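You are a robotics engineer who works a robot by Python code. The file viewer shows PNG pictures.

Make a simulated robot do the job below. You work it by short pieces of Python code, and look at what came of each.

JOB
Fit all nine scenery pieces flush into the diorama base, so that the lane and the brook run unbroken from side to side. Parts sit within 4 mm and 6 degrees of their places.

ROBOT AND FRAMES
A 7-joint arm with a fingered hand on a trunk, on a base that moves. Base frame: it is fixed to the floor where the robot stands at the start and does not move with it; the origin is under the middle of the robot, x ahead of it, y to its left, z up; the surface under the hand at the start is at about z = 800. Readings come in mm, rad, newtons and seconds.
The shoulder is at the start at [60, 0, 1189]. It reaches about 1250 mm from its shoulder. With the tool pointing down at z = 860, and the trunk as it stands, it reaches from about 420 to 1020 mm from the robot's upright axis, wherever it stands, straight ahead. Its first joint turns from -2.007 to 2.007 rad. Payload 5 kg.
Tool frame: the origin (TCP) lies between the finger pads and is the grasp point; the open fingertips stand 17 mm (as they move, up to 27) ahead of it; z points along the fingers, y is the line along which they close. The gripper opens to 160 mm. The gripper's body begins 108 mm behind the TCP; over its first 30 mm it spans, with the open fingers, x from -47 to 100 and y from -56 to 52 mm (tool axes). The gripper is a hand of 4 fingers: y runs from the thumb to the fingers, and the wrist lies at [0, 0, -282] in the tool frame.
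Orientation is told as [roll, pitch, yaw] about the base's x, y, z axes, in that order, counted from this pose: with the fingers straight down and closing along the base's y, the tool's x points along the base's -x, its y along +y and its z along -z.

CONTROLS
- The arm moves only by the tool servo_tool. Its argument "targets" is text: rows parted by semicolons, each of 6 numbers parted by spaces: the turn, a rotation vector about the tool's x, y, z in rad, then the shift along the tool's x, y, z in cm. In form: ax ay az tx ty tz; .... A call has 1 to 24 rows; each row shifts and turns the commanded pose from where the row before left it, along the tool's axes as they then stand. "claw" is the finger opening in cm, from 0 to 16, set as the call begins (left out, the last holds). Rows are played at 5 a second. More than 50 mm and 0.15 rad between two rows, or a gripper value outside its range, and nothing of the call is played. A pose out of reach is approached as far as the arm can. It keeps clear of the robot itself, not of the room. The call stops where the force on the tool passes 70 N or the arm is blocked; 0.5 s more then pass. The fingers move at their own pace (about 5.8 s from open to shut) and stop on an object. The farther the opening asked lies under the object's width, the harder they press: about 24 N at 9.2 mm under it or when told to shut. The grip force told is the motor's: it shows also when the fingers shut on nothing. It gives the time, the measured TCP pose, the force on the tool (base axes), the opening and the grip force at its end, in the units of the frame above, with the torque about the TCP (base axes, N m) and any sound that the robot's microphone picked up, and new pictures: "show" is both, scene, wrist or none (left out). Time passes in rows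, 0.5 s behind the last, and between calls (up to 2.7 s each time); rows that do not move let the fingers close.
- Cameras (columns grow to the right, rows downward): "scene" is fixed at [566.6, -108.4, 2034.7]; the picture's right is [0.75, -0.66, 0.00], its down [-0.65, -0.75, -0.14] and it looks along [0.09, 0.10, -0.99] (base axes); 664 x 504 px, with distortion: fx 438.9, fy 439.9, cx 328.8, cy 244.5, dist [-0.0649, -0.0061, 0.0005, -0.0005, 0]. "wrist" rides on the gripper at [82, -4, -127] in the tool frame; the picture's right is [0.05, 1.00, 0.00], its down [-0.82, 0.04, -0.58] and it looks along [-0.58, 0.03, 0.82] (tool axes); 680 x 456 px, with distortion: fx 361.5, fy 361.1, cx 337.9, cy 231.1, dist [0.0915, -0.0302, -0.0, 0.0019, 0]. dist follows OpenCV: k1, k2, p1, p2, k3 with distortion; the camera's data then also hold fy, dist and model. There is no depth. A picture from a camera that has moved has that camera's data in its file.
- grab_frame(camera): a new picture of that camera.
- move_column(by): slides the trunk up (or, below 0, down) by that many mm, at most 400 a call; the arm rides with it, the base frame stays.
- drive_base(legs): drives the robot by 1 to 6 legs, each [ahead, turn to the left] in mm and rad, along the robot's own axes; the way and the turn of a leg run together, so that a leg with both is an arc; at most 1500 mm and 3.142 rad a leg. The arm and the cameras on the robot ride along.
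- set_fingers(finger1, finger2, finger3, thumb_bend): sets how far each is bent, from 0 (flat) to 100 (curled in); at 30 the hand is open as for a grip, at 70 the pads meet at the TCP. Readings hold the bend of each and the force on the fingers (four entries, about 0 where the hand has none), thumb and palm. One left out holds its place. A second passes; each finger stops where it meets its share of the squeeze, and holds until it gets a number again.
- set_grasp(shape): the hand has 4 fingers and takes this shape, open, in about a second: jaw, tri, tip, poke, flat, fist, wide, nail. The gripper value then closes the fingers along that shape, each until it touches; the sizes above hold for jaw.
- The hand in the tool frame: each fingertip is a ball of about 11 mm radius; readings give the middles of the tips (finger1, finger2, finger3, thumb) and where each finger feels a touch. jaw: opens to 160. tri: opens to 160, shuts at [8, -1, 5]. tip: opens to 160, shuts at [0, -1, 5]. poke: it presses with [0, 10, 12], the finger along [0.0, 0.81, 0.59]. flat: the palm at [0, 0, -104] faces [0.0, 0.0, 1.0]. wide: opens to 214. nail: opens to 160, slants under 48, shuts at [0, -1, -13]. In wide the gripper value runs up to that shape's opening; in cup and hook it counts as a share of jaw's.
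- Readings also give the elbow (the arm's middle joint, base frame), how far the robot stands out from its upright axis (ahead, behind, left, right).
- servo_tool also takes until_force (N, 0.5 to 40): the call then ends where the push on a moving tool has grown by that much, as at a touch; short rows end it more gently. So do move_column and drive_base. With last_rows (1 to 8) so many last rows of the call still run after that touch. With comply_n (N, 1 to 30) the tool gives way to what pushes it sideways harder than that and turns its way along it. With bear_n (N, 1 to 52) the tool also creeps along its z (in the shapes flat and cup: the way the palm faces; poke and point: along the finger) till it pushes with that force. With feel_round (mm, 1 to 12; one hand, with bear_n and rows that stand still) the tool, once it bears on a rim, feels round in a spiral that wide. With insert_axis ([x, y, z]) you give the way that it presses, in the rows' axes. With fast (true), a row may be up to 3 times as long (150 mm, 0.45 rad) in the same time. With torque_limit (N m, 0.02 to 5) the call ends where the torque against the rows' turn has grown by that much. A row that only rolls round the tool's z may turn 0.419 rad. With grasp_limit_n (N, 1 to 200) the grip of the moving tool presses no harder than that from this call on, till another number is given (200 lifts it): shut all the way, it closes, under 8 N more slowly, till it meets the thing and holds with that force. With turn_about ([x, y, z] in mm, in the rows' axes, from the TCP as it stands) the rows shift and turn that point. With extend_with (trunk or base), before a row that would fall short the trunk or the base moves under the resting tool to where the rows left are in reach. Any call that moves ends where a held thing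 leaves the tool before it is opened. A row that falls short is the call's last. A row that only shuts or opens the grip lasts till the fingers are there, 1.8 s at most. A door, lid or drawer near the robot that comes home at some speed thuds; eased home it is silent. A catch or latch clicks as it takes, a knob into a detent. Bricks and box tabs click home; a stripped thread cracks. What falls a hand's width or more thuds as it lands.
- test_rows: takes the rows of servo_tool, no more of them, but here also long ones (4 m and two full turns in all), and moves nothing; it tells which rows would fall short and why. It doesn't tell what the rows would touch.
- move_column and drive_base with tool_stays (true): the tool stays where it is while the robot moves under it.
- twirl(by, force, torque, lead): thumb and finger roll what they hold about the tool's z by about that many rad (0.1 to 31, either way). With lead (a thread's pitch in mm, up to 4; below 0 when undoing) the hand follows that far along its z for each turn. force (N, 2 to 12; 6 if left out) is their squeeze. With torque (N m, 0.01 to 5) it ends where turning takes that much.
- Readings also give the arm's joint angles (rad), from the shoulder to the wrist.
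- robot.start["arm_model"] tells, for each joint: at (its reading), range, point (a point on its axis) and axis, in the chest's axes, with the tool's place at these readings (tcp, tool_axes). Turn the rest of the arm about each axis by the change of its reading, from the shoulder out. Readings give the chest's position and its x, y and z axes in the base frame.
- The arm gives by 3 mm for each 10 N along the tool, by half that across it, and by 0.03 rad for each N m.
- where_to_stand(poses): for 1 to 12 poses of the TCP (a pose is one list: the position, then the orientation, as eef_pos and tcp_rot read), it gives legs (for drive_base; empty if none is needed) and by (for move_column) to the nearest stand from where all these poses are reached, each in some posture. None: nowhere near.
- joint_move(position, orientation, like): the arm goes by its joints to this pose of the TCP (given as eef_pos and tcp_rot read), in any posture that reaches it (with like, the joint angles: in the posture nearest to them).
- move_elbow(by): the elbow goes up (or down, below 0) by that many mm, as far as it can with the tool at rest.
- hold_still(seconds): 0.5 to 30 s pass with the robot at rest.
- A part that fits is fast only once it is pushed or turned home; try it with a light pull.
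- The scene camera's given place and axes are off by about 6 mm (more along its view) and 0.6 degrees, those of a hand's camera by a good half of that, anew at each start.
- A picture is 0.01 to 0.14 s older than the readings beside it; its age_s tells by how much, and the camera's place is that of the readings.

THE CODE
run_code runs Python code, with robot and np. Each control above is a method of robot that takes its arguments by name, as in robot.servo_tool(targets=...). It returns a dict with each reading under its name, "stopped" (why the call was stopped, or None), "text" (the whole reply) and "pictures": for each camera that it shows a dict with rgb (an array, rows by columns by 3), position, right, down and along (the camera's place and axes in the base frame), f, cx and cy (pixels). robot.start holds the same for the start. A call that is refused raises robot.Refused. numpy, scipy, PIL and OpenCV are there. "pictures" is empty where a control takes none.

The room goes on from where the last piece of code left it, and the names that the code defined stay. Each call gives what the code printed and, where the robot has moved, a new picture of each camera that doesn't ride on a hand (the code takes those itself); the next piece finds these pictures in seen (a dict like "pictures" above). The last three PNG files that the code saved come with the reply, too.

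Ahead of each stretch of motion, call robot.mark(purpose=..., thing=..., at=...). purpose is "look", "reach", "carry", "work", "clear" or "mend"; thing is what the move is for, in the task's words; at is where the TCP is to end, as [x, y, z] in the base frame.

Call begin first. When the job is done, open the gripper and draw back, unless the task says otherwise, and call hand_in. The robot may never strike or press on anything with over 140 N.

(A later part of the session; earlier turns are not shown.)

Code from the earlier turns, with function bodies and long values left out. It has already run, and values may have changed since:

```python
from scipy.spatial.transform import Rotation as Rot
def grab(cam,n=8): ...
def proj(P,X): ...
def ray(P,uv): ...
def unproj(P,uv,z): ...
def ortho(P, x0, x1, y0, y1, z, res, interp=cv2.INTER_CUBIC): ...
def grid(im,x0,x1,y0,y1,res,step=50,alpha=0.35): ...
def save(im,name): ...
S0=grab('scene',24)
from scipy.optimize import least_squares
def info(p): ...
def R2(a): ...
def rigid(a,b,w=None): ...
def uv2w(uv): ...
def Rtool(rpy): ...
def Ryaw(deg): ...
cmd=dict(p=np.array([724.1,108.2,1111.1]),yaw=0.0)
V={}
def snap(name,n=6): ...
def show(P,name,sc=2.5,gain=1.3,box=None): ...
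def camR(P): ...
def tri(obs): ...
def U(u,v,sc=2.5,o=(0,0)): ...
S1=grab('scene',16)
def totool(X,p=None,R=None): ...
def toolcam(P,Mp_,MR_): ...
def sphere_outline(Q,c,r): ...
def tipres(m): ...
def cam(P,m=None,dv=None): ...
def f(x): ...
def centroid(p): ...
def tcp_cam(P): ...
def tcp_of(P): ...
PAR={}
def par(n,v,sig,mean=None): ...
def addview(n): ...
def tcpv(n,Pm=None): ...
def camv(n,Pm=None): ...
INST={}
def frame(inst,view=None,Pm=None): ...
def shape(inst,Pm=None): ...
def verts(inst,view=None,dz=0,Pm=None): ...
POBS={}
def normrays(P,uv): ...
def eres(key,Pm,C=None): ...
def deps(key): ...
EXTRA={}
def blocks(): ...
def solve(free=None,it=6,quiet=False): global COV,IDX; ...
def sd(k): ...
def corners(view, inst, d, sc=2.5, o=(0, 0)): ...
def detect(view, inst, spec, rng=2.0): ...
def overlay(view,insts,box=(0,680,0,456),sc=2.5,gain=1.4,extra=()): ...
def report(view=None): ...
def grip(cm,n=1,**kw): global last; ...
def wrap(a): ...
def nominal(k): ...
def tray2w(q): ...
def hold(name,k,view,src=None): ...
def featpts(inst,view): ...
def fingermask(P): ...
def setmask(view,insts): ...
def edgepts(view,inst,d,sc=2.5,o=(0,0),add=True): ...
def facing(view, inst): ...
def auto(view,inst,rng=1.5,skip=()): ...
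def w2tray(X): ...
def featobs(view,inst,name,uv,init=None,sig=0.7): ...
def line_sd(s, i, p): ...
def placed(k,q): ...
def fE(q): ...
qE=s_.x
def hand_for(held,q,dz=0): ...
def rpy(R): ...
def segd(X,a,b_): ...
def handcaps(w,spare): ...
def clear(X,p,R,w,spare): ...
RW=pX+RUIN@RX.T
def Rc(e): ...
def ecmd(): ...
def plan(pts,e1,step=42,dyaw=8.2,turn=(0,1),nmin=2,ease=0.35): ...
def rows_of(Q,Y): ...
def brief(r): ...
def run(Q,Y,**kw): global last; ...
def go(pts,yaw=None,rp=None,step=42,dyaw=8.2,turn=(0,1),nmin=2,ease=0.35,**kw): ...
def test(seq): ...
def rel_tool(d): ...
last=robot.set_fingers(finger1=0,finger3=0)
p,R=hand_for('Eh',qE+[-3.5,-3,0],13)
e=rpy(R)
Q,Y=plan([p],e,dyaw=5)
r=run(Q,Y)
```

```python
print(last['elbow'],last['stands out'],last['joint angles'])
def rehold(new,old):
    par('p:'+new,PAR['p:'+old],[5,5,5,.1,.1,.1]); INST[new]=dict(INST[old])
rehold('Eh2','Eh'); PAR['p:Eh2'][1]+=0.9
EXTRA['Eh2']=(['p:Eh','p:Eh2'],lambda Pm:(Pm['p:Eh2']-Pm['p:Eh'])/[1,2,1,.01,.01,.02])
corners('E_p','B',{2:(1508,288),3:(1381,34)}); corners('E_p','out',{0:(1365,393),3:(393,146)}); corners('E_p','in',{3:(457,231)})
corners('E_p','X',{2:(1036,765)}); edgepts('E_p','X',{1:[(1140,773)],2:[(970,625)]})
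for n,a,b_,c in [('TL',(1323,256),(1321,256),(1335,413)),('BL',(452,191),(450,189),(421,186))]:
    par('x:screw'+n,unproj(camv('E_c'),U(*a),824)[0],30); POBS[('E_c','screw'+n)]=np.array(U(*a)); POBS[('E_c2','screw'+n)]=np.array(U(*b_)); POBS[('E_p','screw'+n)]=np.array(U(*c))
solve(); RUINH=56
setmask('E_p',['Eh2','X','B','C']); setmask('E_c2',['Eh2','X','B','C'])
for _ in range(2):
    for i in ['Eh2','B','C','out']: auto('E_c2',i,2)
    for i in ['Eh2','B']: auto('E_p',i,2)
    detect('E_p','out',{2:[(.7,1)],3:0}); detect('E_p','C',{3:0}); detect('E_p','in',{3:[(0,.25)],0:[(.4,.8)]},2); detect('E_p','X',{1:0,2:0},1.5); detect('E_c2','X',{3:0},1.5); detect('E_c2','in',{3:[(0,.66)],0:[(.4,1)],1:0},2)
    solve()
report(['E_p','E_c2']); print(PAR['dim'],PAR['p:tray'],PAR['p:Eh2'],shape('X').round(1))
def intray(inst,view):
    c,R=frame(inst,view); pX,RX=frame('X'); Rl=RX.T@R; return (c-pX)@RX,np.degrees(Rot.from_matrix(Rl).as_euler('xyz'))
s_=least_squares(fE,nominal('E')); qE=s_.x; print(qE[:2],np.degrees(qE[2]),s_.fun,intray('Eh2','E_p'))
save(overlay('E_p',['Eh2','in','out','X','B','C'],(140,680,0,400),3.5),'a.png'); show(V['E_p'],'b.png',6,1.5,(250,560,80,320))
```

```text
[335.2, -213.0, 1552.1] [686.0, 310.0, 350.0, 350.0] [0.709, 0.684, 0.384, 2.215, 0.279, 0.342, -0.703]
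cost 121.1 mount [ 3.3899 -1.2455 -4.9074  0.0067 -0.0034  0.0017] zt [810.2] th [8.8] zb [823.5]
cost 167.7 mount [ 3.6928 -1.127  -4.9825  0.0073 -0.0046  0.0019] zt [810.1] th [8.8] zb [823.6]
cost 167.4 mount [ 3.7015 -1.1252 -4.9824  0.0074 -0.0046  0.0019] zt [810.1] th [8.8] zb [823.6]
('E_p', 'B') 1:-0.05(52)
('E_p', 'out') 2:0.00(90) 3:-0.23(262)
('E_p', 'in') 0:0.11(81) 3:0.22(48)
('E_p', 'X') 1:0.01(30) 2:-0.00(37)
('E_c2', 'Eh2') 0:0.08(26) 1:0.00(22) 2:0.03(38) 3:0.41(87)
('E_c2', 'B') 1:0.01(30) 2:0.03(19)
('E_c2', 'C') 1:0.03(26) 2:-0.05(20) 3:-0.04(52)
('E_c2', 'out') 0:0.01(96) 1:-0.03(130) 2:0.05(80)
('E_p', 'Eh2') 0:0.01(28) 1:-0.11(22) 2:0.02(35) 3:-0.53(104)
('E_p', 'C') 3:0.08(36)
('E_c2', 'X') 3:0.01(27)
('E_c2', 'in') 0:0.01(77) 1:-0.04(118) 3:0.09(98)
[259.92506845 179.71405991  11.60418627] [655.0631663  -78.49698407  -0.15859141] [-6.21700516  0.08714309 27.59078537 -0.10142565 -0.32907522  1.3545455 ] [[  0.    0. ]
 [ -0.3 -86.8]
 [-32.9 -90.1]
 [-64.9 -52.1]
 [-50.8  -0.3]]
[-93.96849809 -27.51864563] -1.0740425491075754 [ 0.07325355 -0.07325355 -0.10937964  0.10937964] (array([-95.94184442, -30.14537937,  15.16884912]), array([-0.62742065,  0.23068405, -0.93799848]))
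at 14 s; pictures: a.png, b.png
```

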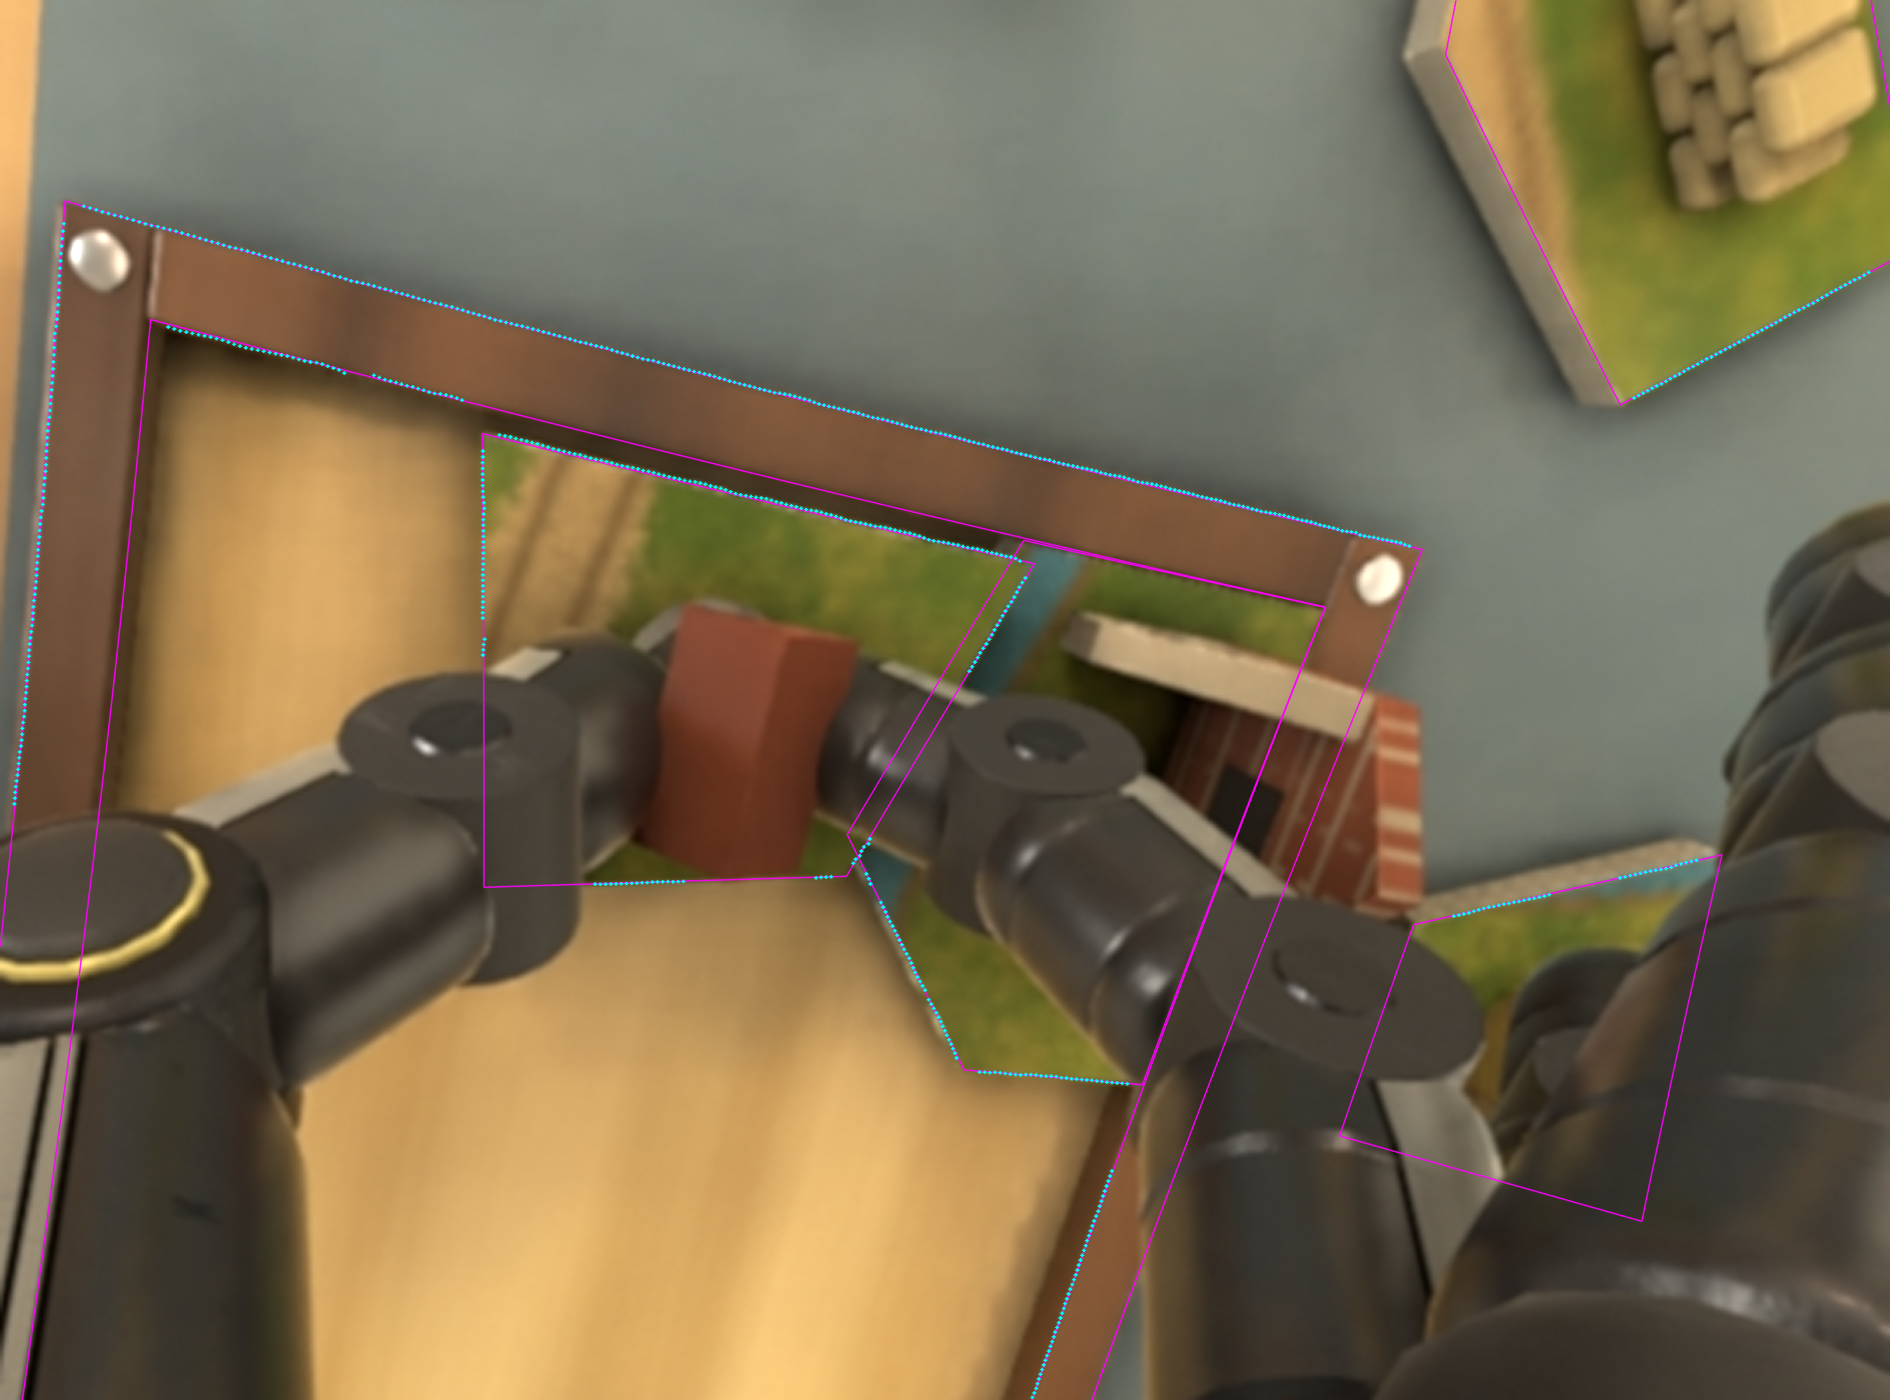

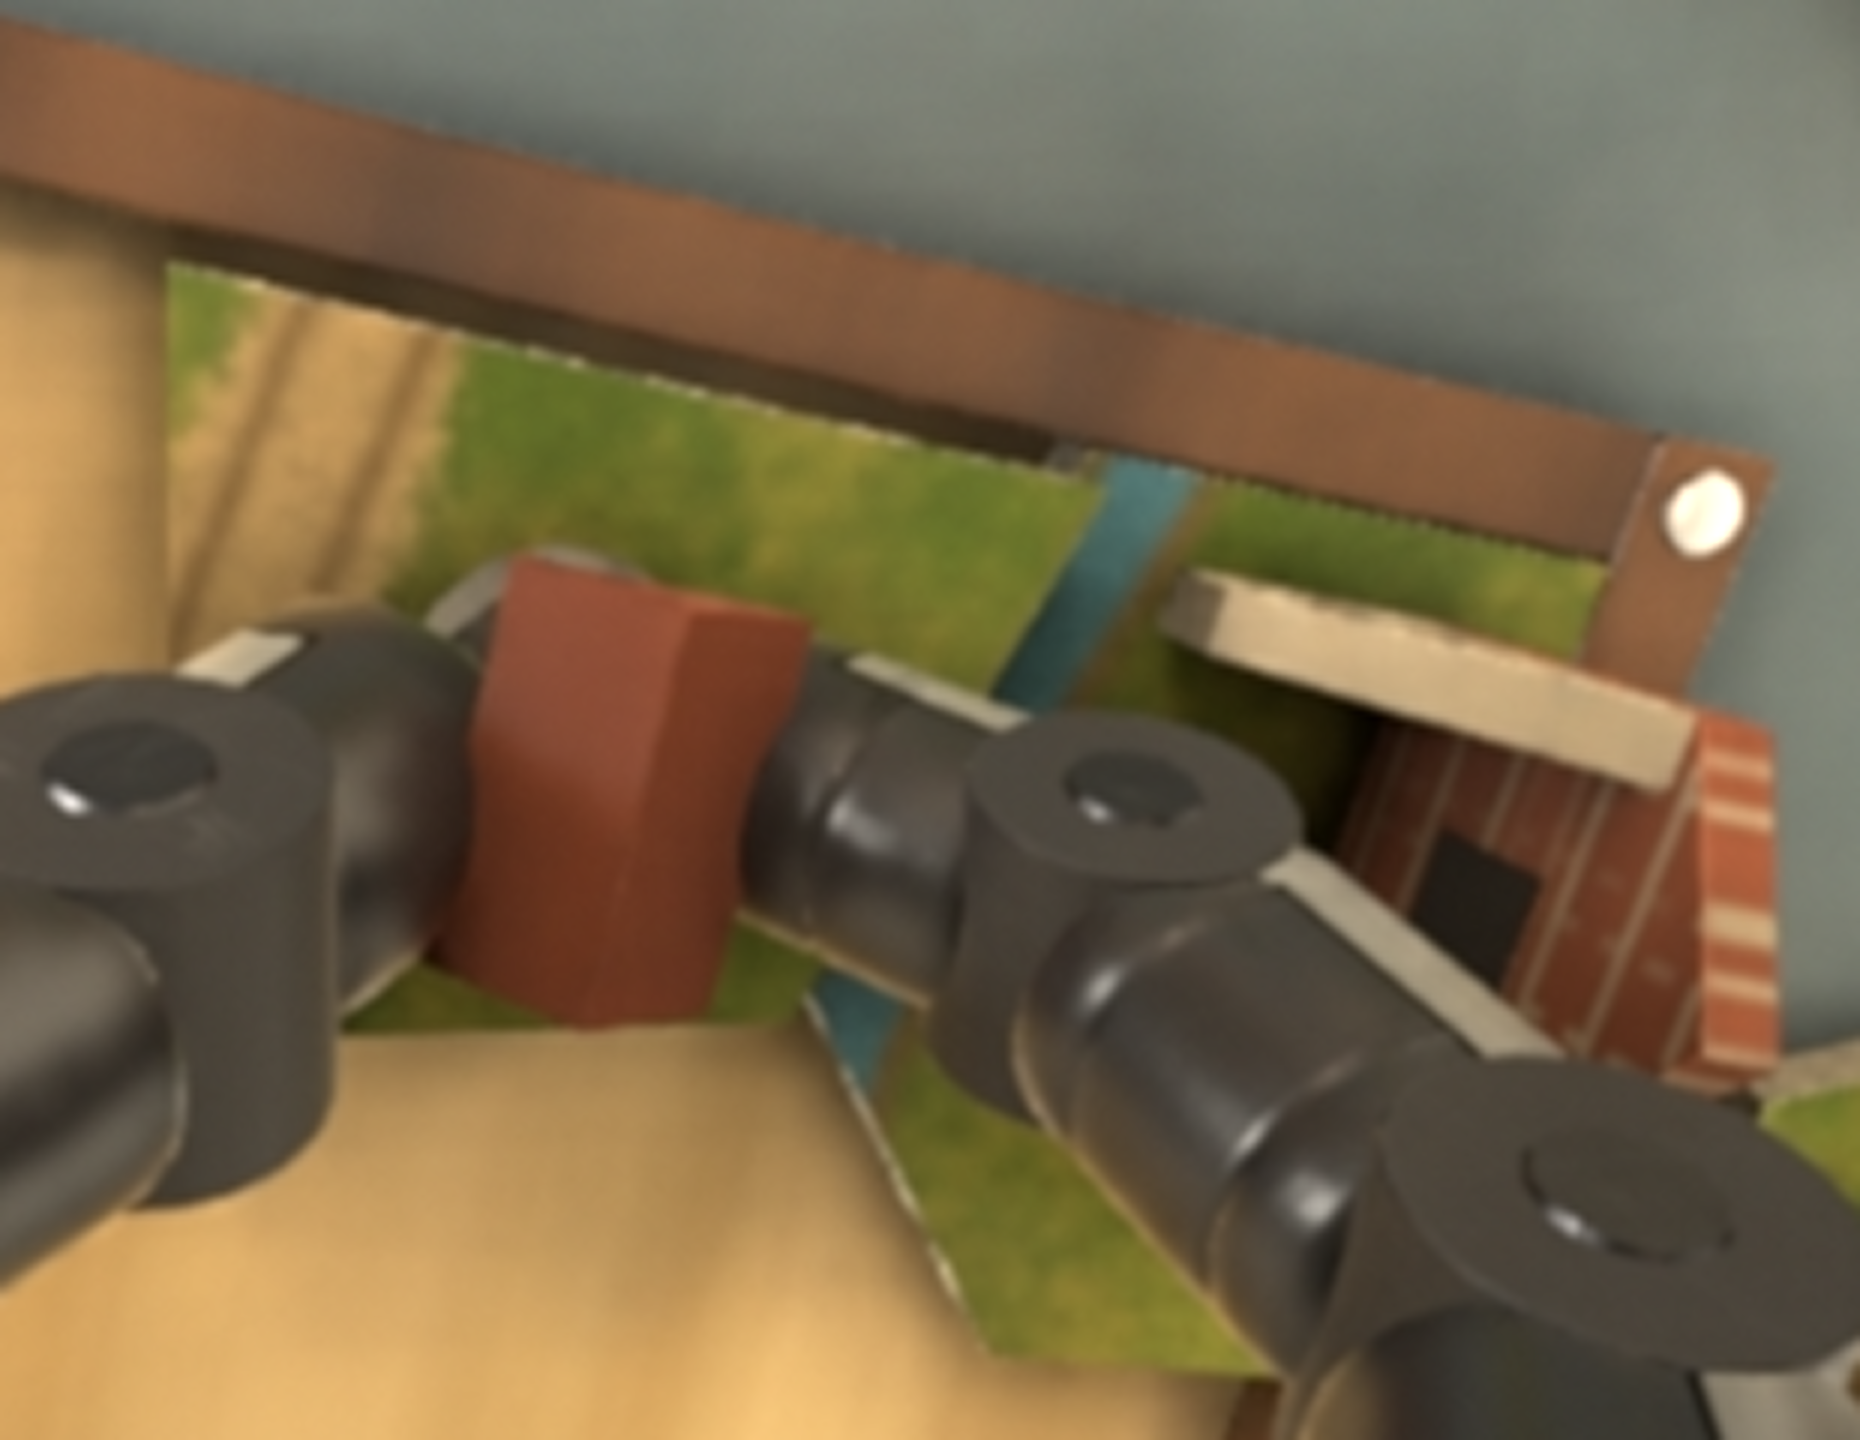

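```python
def rel_tray(d): return cmd['p']+frame('X')[1]@np.array(d,float)
# the measured pose stands about (1,1,1.7) past the commanded one
r=go([rel_tray([0,0,-11]),rel_tray([0.5,0.5,-12.5]),rel_tray([3.0,3.4,-13.3])],step=4,ease=0.2)
def fitheld(view,new,old,insts,rng=2,tight=(1,1.5,1,.03,.03,.03)):
    addview(view); rehold(new,old); EXTRA[new]=(['p:'+old,'p:'+new],lambda Pm:(Pm['p:'+new]-Pm['p:'+old])/tight); setmask(view,[new]+list(insts))
P=snap('E_d'); fitheld('E_d','Eh3','Eh2','XBC')
for _ in range(2):
    detect('E_d','Eh3',{1:0,2:0},2); auto('E_d','B',2); detect('E_d','out',{2:[(.7,1)],3:0},2); detect('E_d','C',{3:0},2); detect('E_d','X',{1:0,2:0},2); solve(['v:E_d','p:Eh3'])
report(['E_d']); print(intray('Eh3','E_d'))
save(overlay('E_d',['Eh3','in','out','X','B','C'],(140,680,0,400),3.5),'a.png'); show(V['E_d'],'b.png',6,1.5,(250,560,80,320))
```

```text
t 16.0 stop None pos [554.8, -93.7, 852.7] rot [5.67, 18.51, -86.86] | cmd [555.6, -93.7, 851.7] [5.6, 18.4, -86.73] | F [-0.9, -1.7, 3.6] T [0.02, -0.1, -0.01] w 122.5 ff 17.1 bend [7.0, 67.0, 8.0, 68.0] [0.0, 20.4, 0.0, 0.0, 13.3, 0.1]
cost 9.7 mount [ 3.7015 -1.1252 -4.9824  0.0074 -0.0046  0.0019] zt [810.1] th [8.8] zb [823.6]
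cost 10.0 mount [ 3.7015 -1.1252 -4.9824  0.0074 -0.0046  0.0019] zt [810.1] th [8.8] zb [823.6]
('E_d', 'Eh3') 1:-0.00(23) 2:0.00(35)
('E_d', 'B') 1:0.01(41)
('E_d', 'out') 2:0.06(96) 3:-0.13(282)
('E_d', 'C') 3:-0.03(23)
('E_d', 'X') 1:-0.10(29) 2:-0.20(38)
(array([-93.58788928, -27.71236208,   1.22628757]), array([-0.47734143,  0.19714506, -1.33527493]))
at 16 s; pictures: scene, a.png, b.png
```

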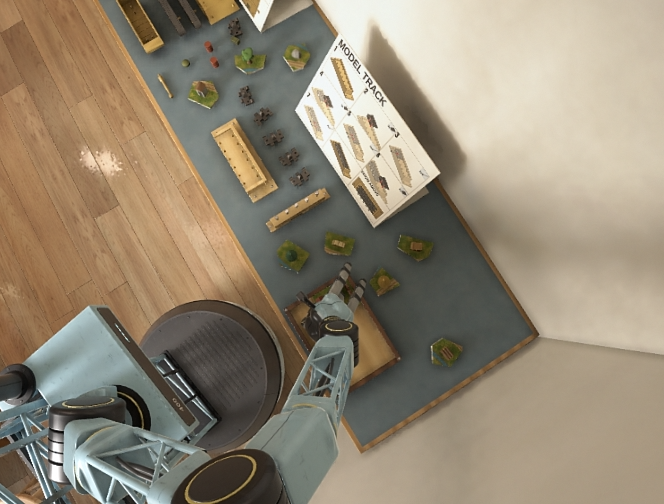

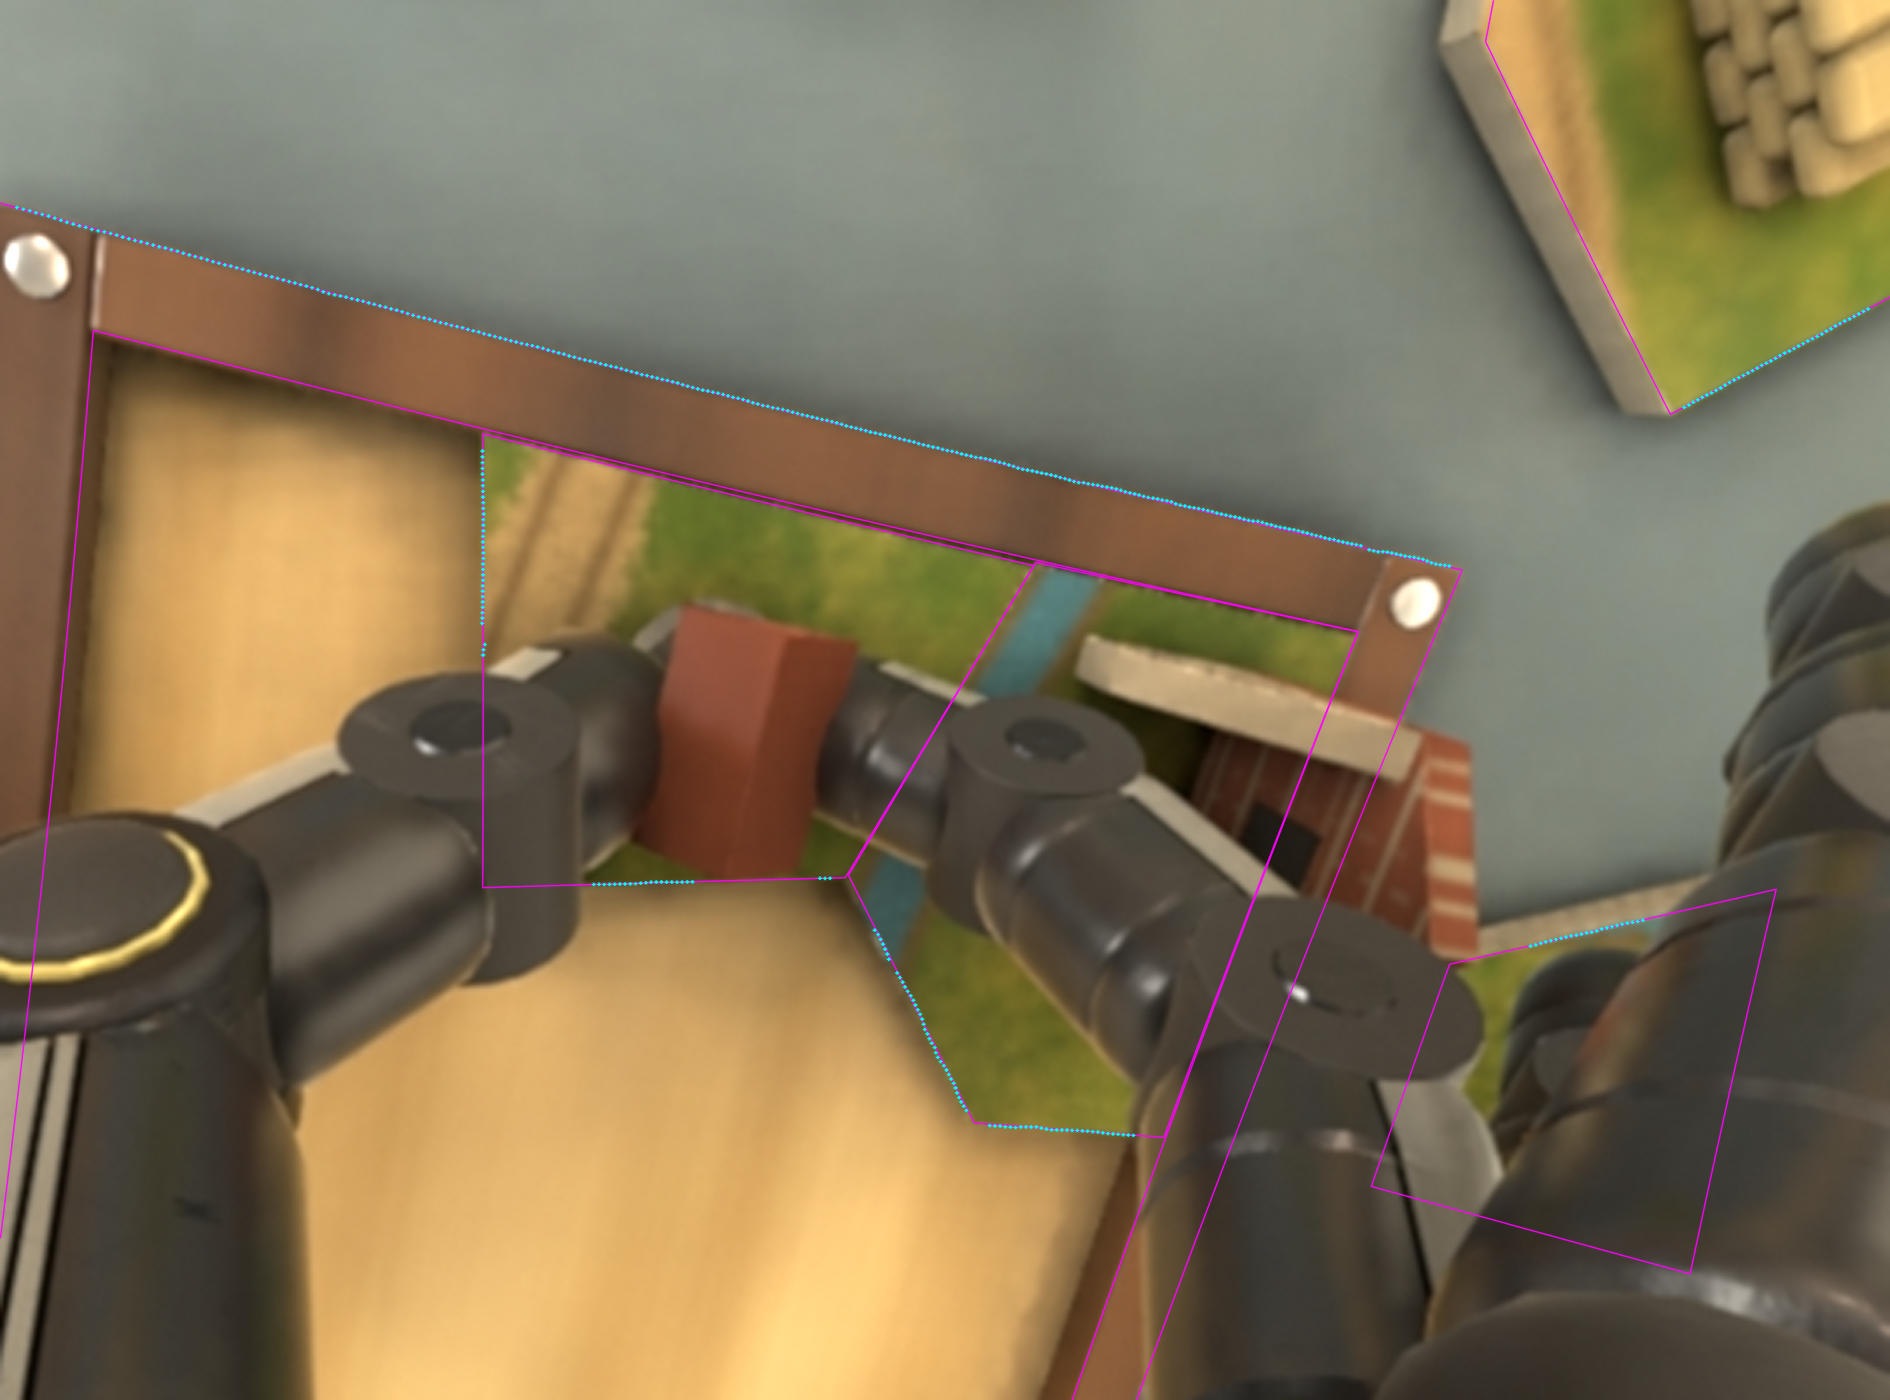

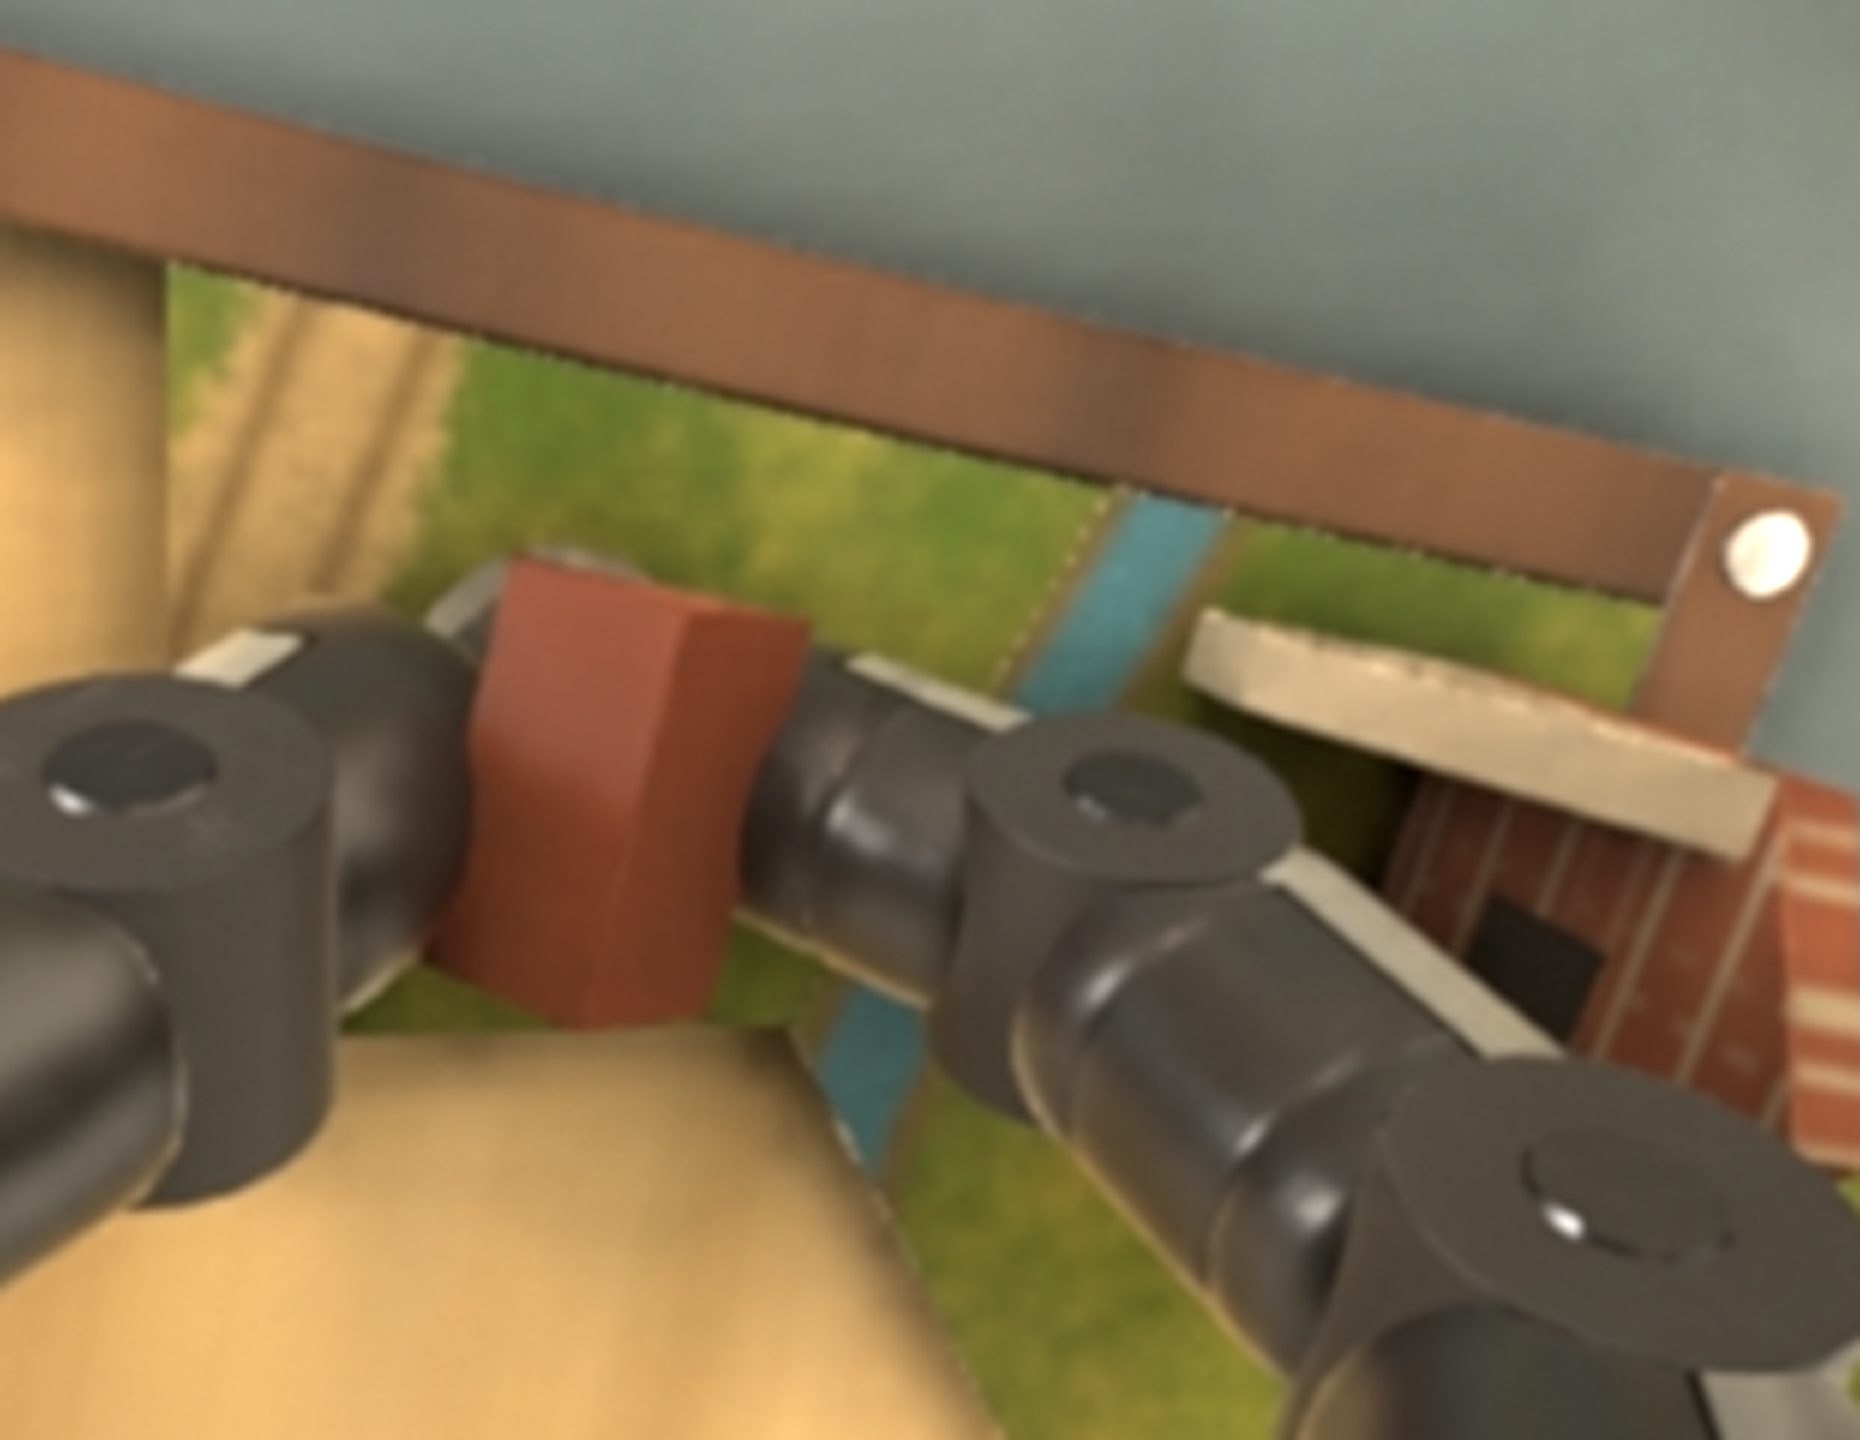

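```python
robot.mark(purpose='clear',thing='scenery piece with the well',at=[556,-94,900])
last=robot.set_fingers(finger2=60,thumb_bend=60); brief(last); print(last['fingertips'])
P=snap('E_r'); addview('E_r'); show(P,'b.png',6,1.5,(250,560,80,320))
print(PAR['p:B'],np.degrees(PAR['p:B'][2]),centroid(verts('B')[:,:2]),info(shape('B')),np.degrees(nominal('B')[2]))
```

```text
t 17.3 stop None pos [554.6, -93.7, 851.5] rot [5.67, 18.51, -86.86] | cmd [555.6, -93.7, 851.7] [5.6, 18.4, -86.73] | F [0.4, -0.1, 0.6] T [0.02, -0.01, -0.01] w 147.8 ff 0.1 bend [0.0, 60.0, 0.0, 60.0] [0.0, 0.0, 0.1, 0.1, 0.0, 0.0]
[[30.0, 125.8, -17.5], [-0.3, 29.6, 6.2], [-31.0, 126.2, -16.3], [-0.2, -32.0, 4.0]]
[699.73587349   0.95021153  -2.58898248] -148.33776921377387 [699.80989134   0.74418064] v0<86> 82.7 v1<90> 47.7 v2<100> 63.1 v3<141> 19.1 v4<123> 50.1 0.057634573590553524
at 17 s; pictures: scene, b.png
```

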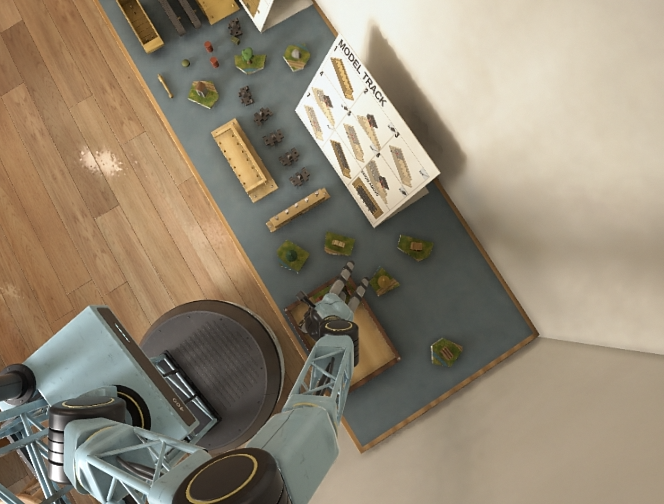

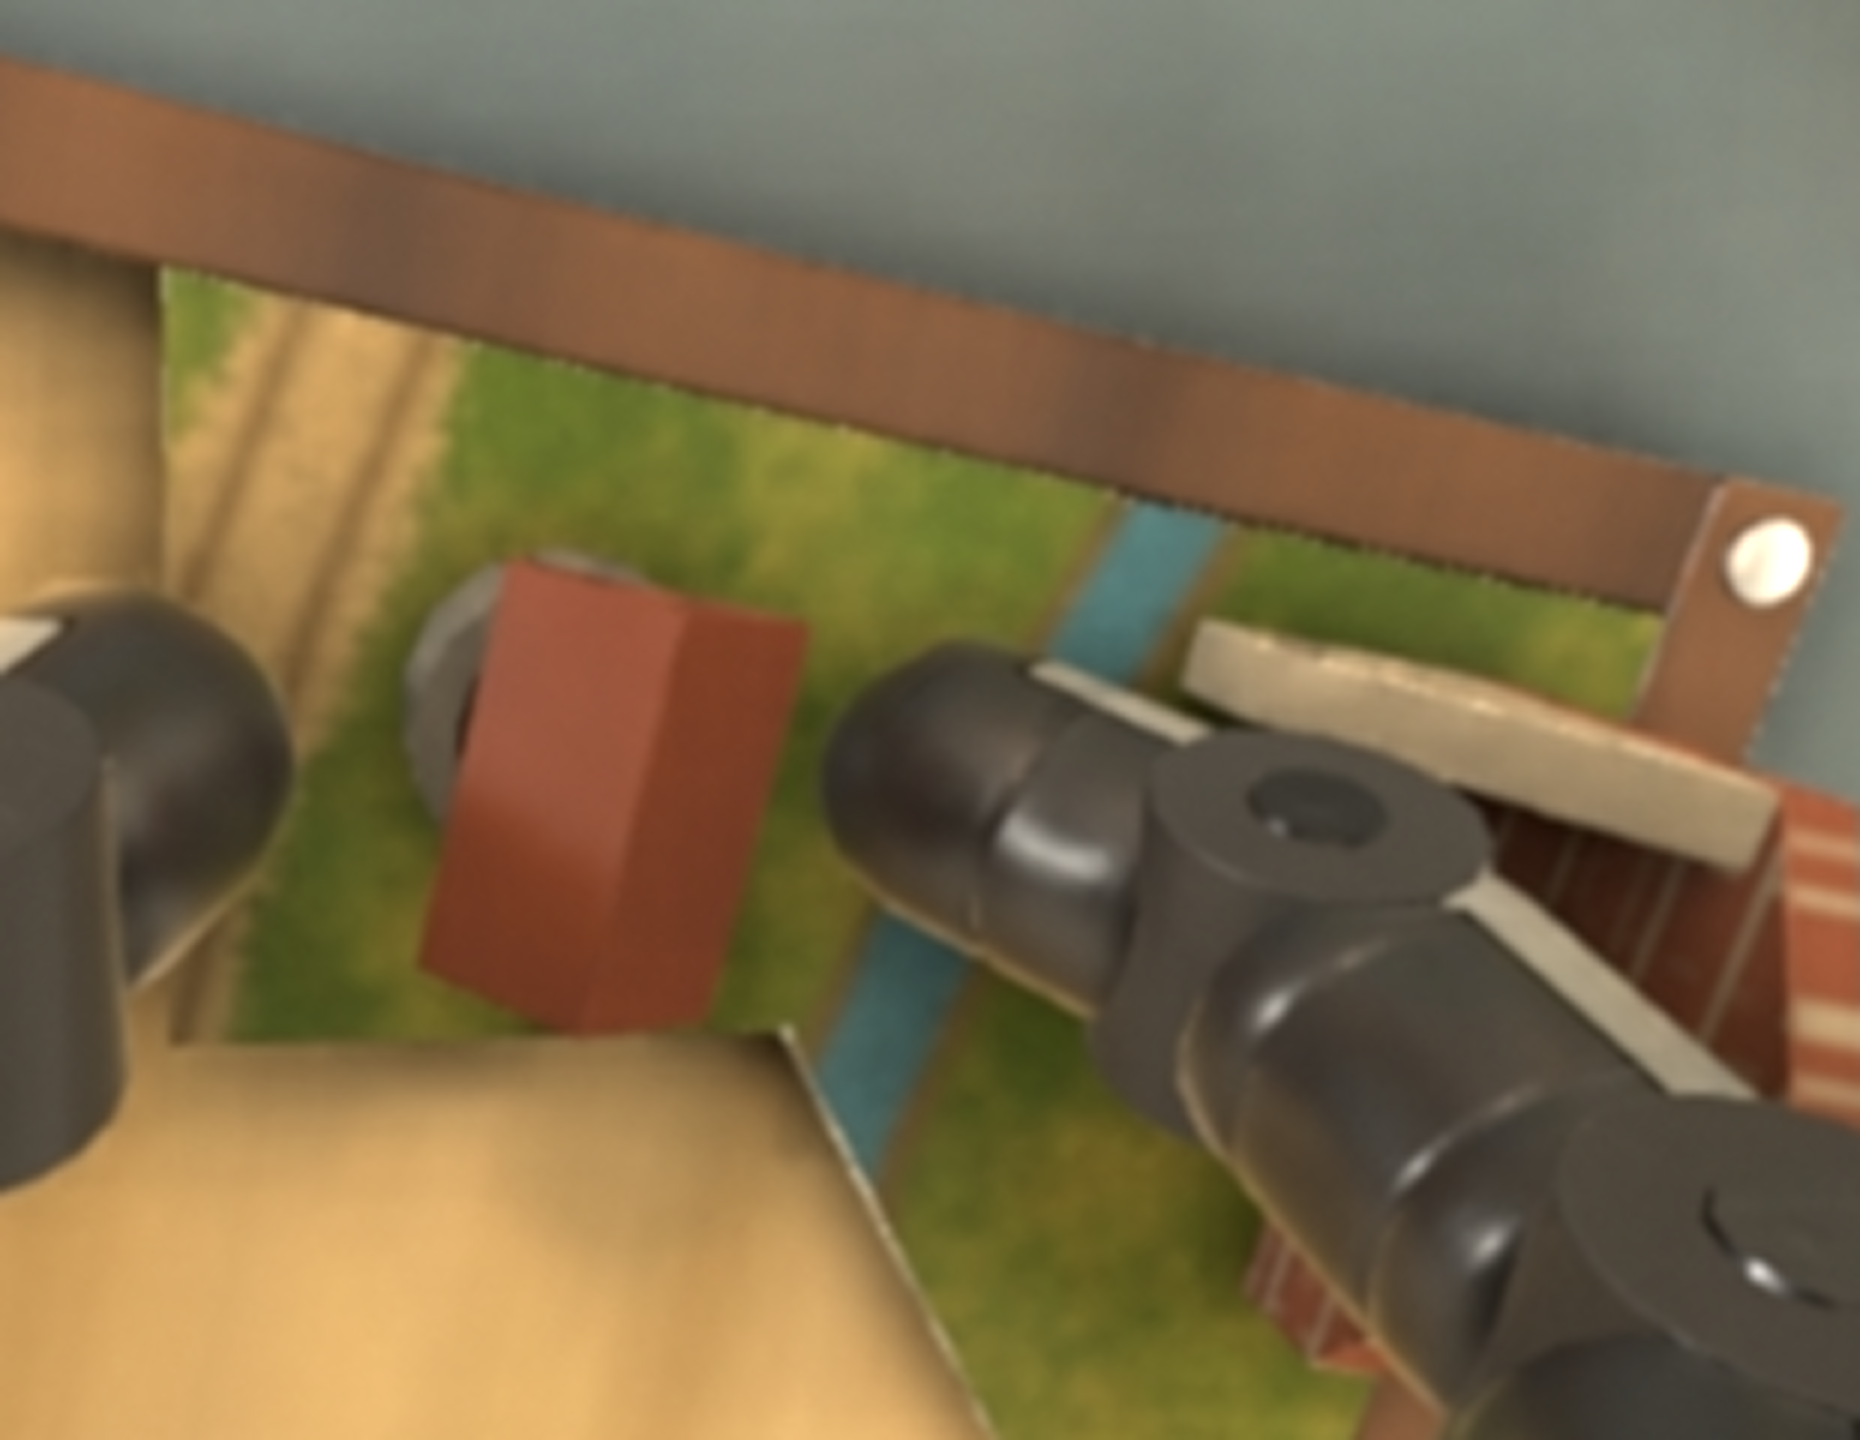

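```python
C=camv('start'); zT=PAR['zt'][0]-9
lr=unproj(C,U(451,262,2),zT)[0]; l2=unproj(C,U(1088,377,2),zT)[0]; ex=(l2-lr)/np.linalg.norm(l2-lr); print(lr,l2,np.degrees(np.arctan2(ex[0],ex[1])))
d=ray(C,U(345,612,2))[0]; t=(lr-C['position'])@ex/(d@ex); q=C['position']+t*d; print(q); up=(q-lr)/np.linalg.norm(q-lr); print('lean',np.degrees(np.arcsin(up[2])))
for a,b_ in [((617,738),(1190,403)),((880,772),(1097,272)),((637,563),(1134,465))]:
    X=tri([(C,U(*a,2)),(S0,U(*b_,3))]); w=X[0]-lr; w=w-(w@ex)*ex; print(X,np.degrees(np.arcsin(w[2]/np.linalg.norm(w))))
nrm=np.cross(ex,up); nrm*=np.sign(nrm[2])
def oncard(P,uv): d=ray(P,uv)[0]; return P['position']+d*((lr-P['position'])@nrm)/(d@nrm)
CARD=np.array([oncard(S0,U(*q,3)) for q in [(1125,682),(1320,520),(1018,100),(884,360)]]); print(CARD.round())
for yaw in (-58.3,):
    for x in (30,-30):
        for sp in [(123.5,-13),(113,-6)]:
            tip=np.array([699.8,0.7,829])+Ryaw(yaw)@np.array([x,*sp]); print(tip.round(),round((tip-lr)@nrm-11,1))
b=(560,900,-100,260); save(grid(ortho(S1,*b,808,3)*1.3,*b,3,50,0.2),'a.png')
```

```text
[808.66287153 -30.96239494 801.12559961] [868.63271446 389.07397901 801.12559961] 8.125376313226127
[914.3923336  -46.05770484 994.41154448]
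lean 61.076819211553676
(array([ 956.2,   89.5, 1031.5]), [0.6, 0.6]) 60.747341107815835
(array([ 975.9,  222.1, 1030.8]), [0.9, 0.9]) 60.52892621698621
(array([911.1,  94.7, 956.9]), [0.7, 0.7]) 61.765103713616845
[[ 810.  -29.  803.]
 [ 954.  -51. 1067.]
 [1014.  364. 1067.]
 [ 853.  378.  777.]]
[789.  91. 842.] 40.8
[780.  86. 835.] 44.5
[821.  40. 842.] 7.2
[812.  35. 835.] 10.9
at 17 s; pictures: a.png
```

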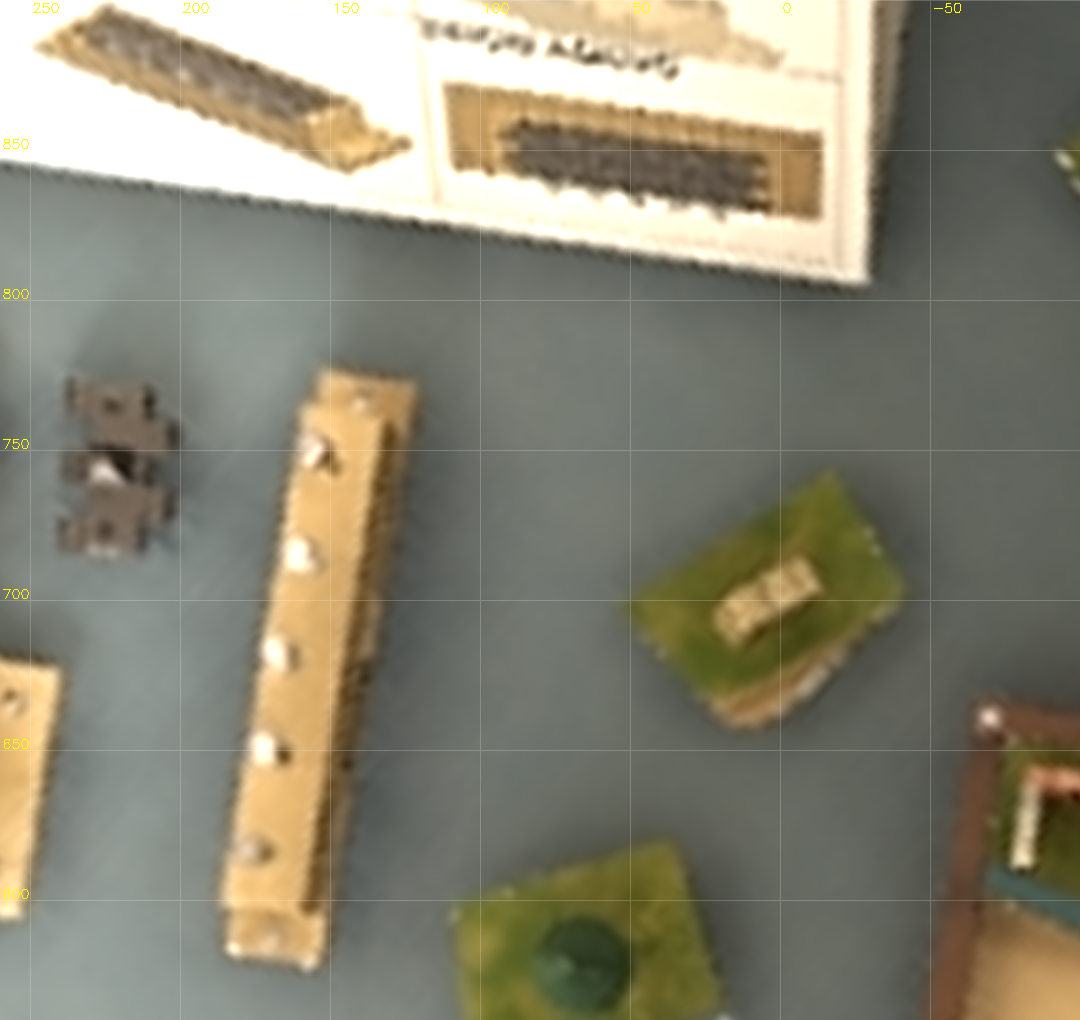

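```python
r=go([cmd['p']+[0,0,58]],rp=cmd['rp']*0.6,turn=(0.3,1),step=25)
P=snap('E_u'); addview('E_u')
robot.mark(purpose='reach',thing='scenery piece with the sandbags',at=[700,1,830])
r=go([(590,-70,925),(680,-10,920),(699.8,0.7,890)],-58.3,rp=[0,0],claw=4.0,step=32)
print(r['shape'],r['fingertips'],r['elbow'])
P=snap('B_h'); addview('B_h')
par('p:Et',qE,[5,5,.1]); INST['Et']=dict(shape='E',kind='tray')
save(overlay('E_u',['Et','in','out','X','B','C']),'a.png'); save(overlay('B_h',['Et','in','out','X','B','C','D']),'b.png')
```

```text
t 18.7 stop None pos [555.1, -93.8, 911.5] rot [3.5, 11.0, -86.57] | cmd [555.6, -93.7, 909.7] [3.36, 11.04, -86.73] | F [0.6, -0.1, -0.8] T [0.07, -0.01, -0.01] w 148.1 ff 0.1 bend [0.0, 60.0, 0.0, 60.0] [0.1, 0.1, 0.0, 0.1, 0.0, 0.0]
t 20.8 stop None pos [697.8, 1.1, 890.2] rot [-0.17, -0.11, -58.56] | cmd [699.8, 0.7, 890.0] [0.0, 0.0, -58.3] | F [-0.1, 1.2, -0.1] T [0.01, -0.02, 0.03] w 40.7 ff 0.1 bend [2.0, 60.0, 0.0, 60.0] [0.0, 0.0, 0.0, 0.0, 0.0, 0.0]
tip [[29.7, 124.1, -15.2], [-0.3, 29.6, 6.2], [-30.4, 125.2, -15.3], [-0.2, -33.3, 4.4]] [419.2, -22.8, 1539.3]
at 21 s; pictures: scene, a.png, b.png
```

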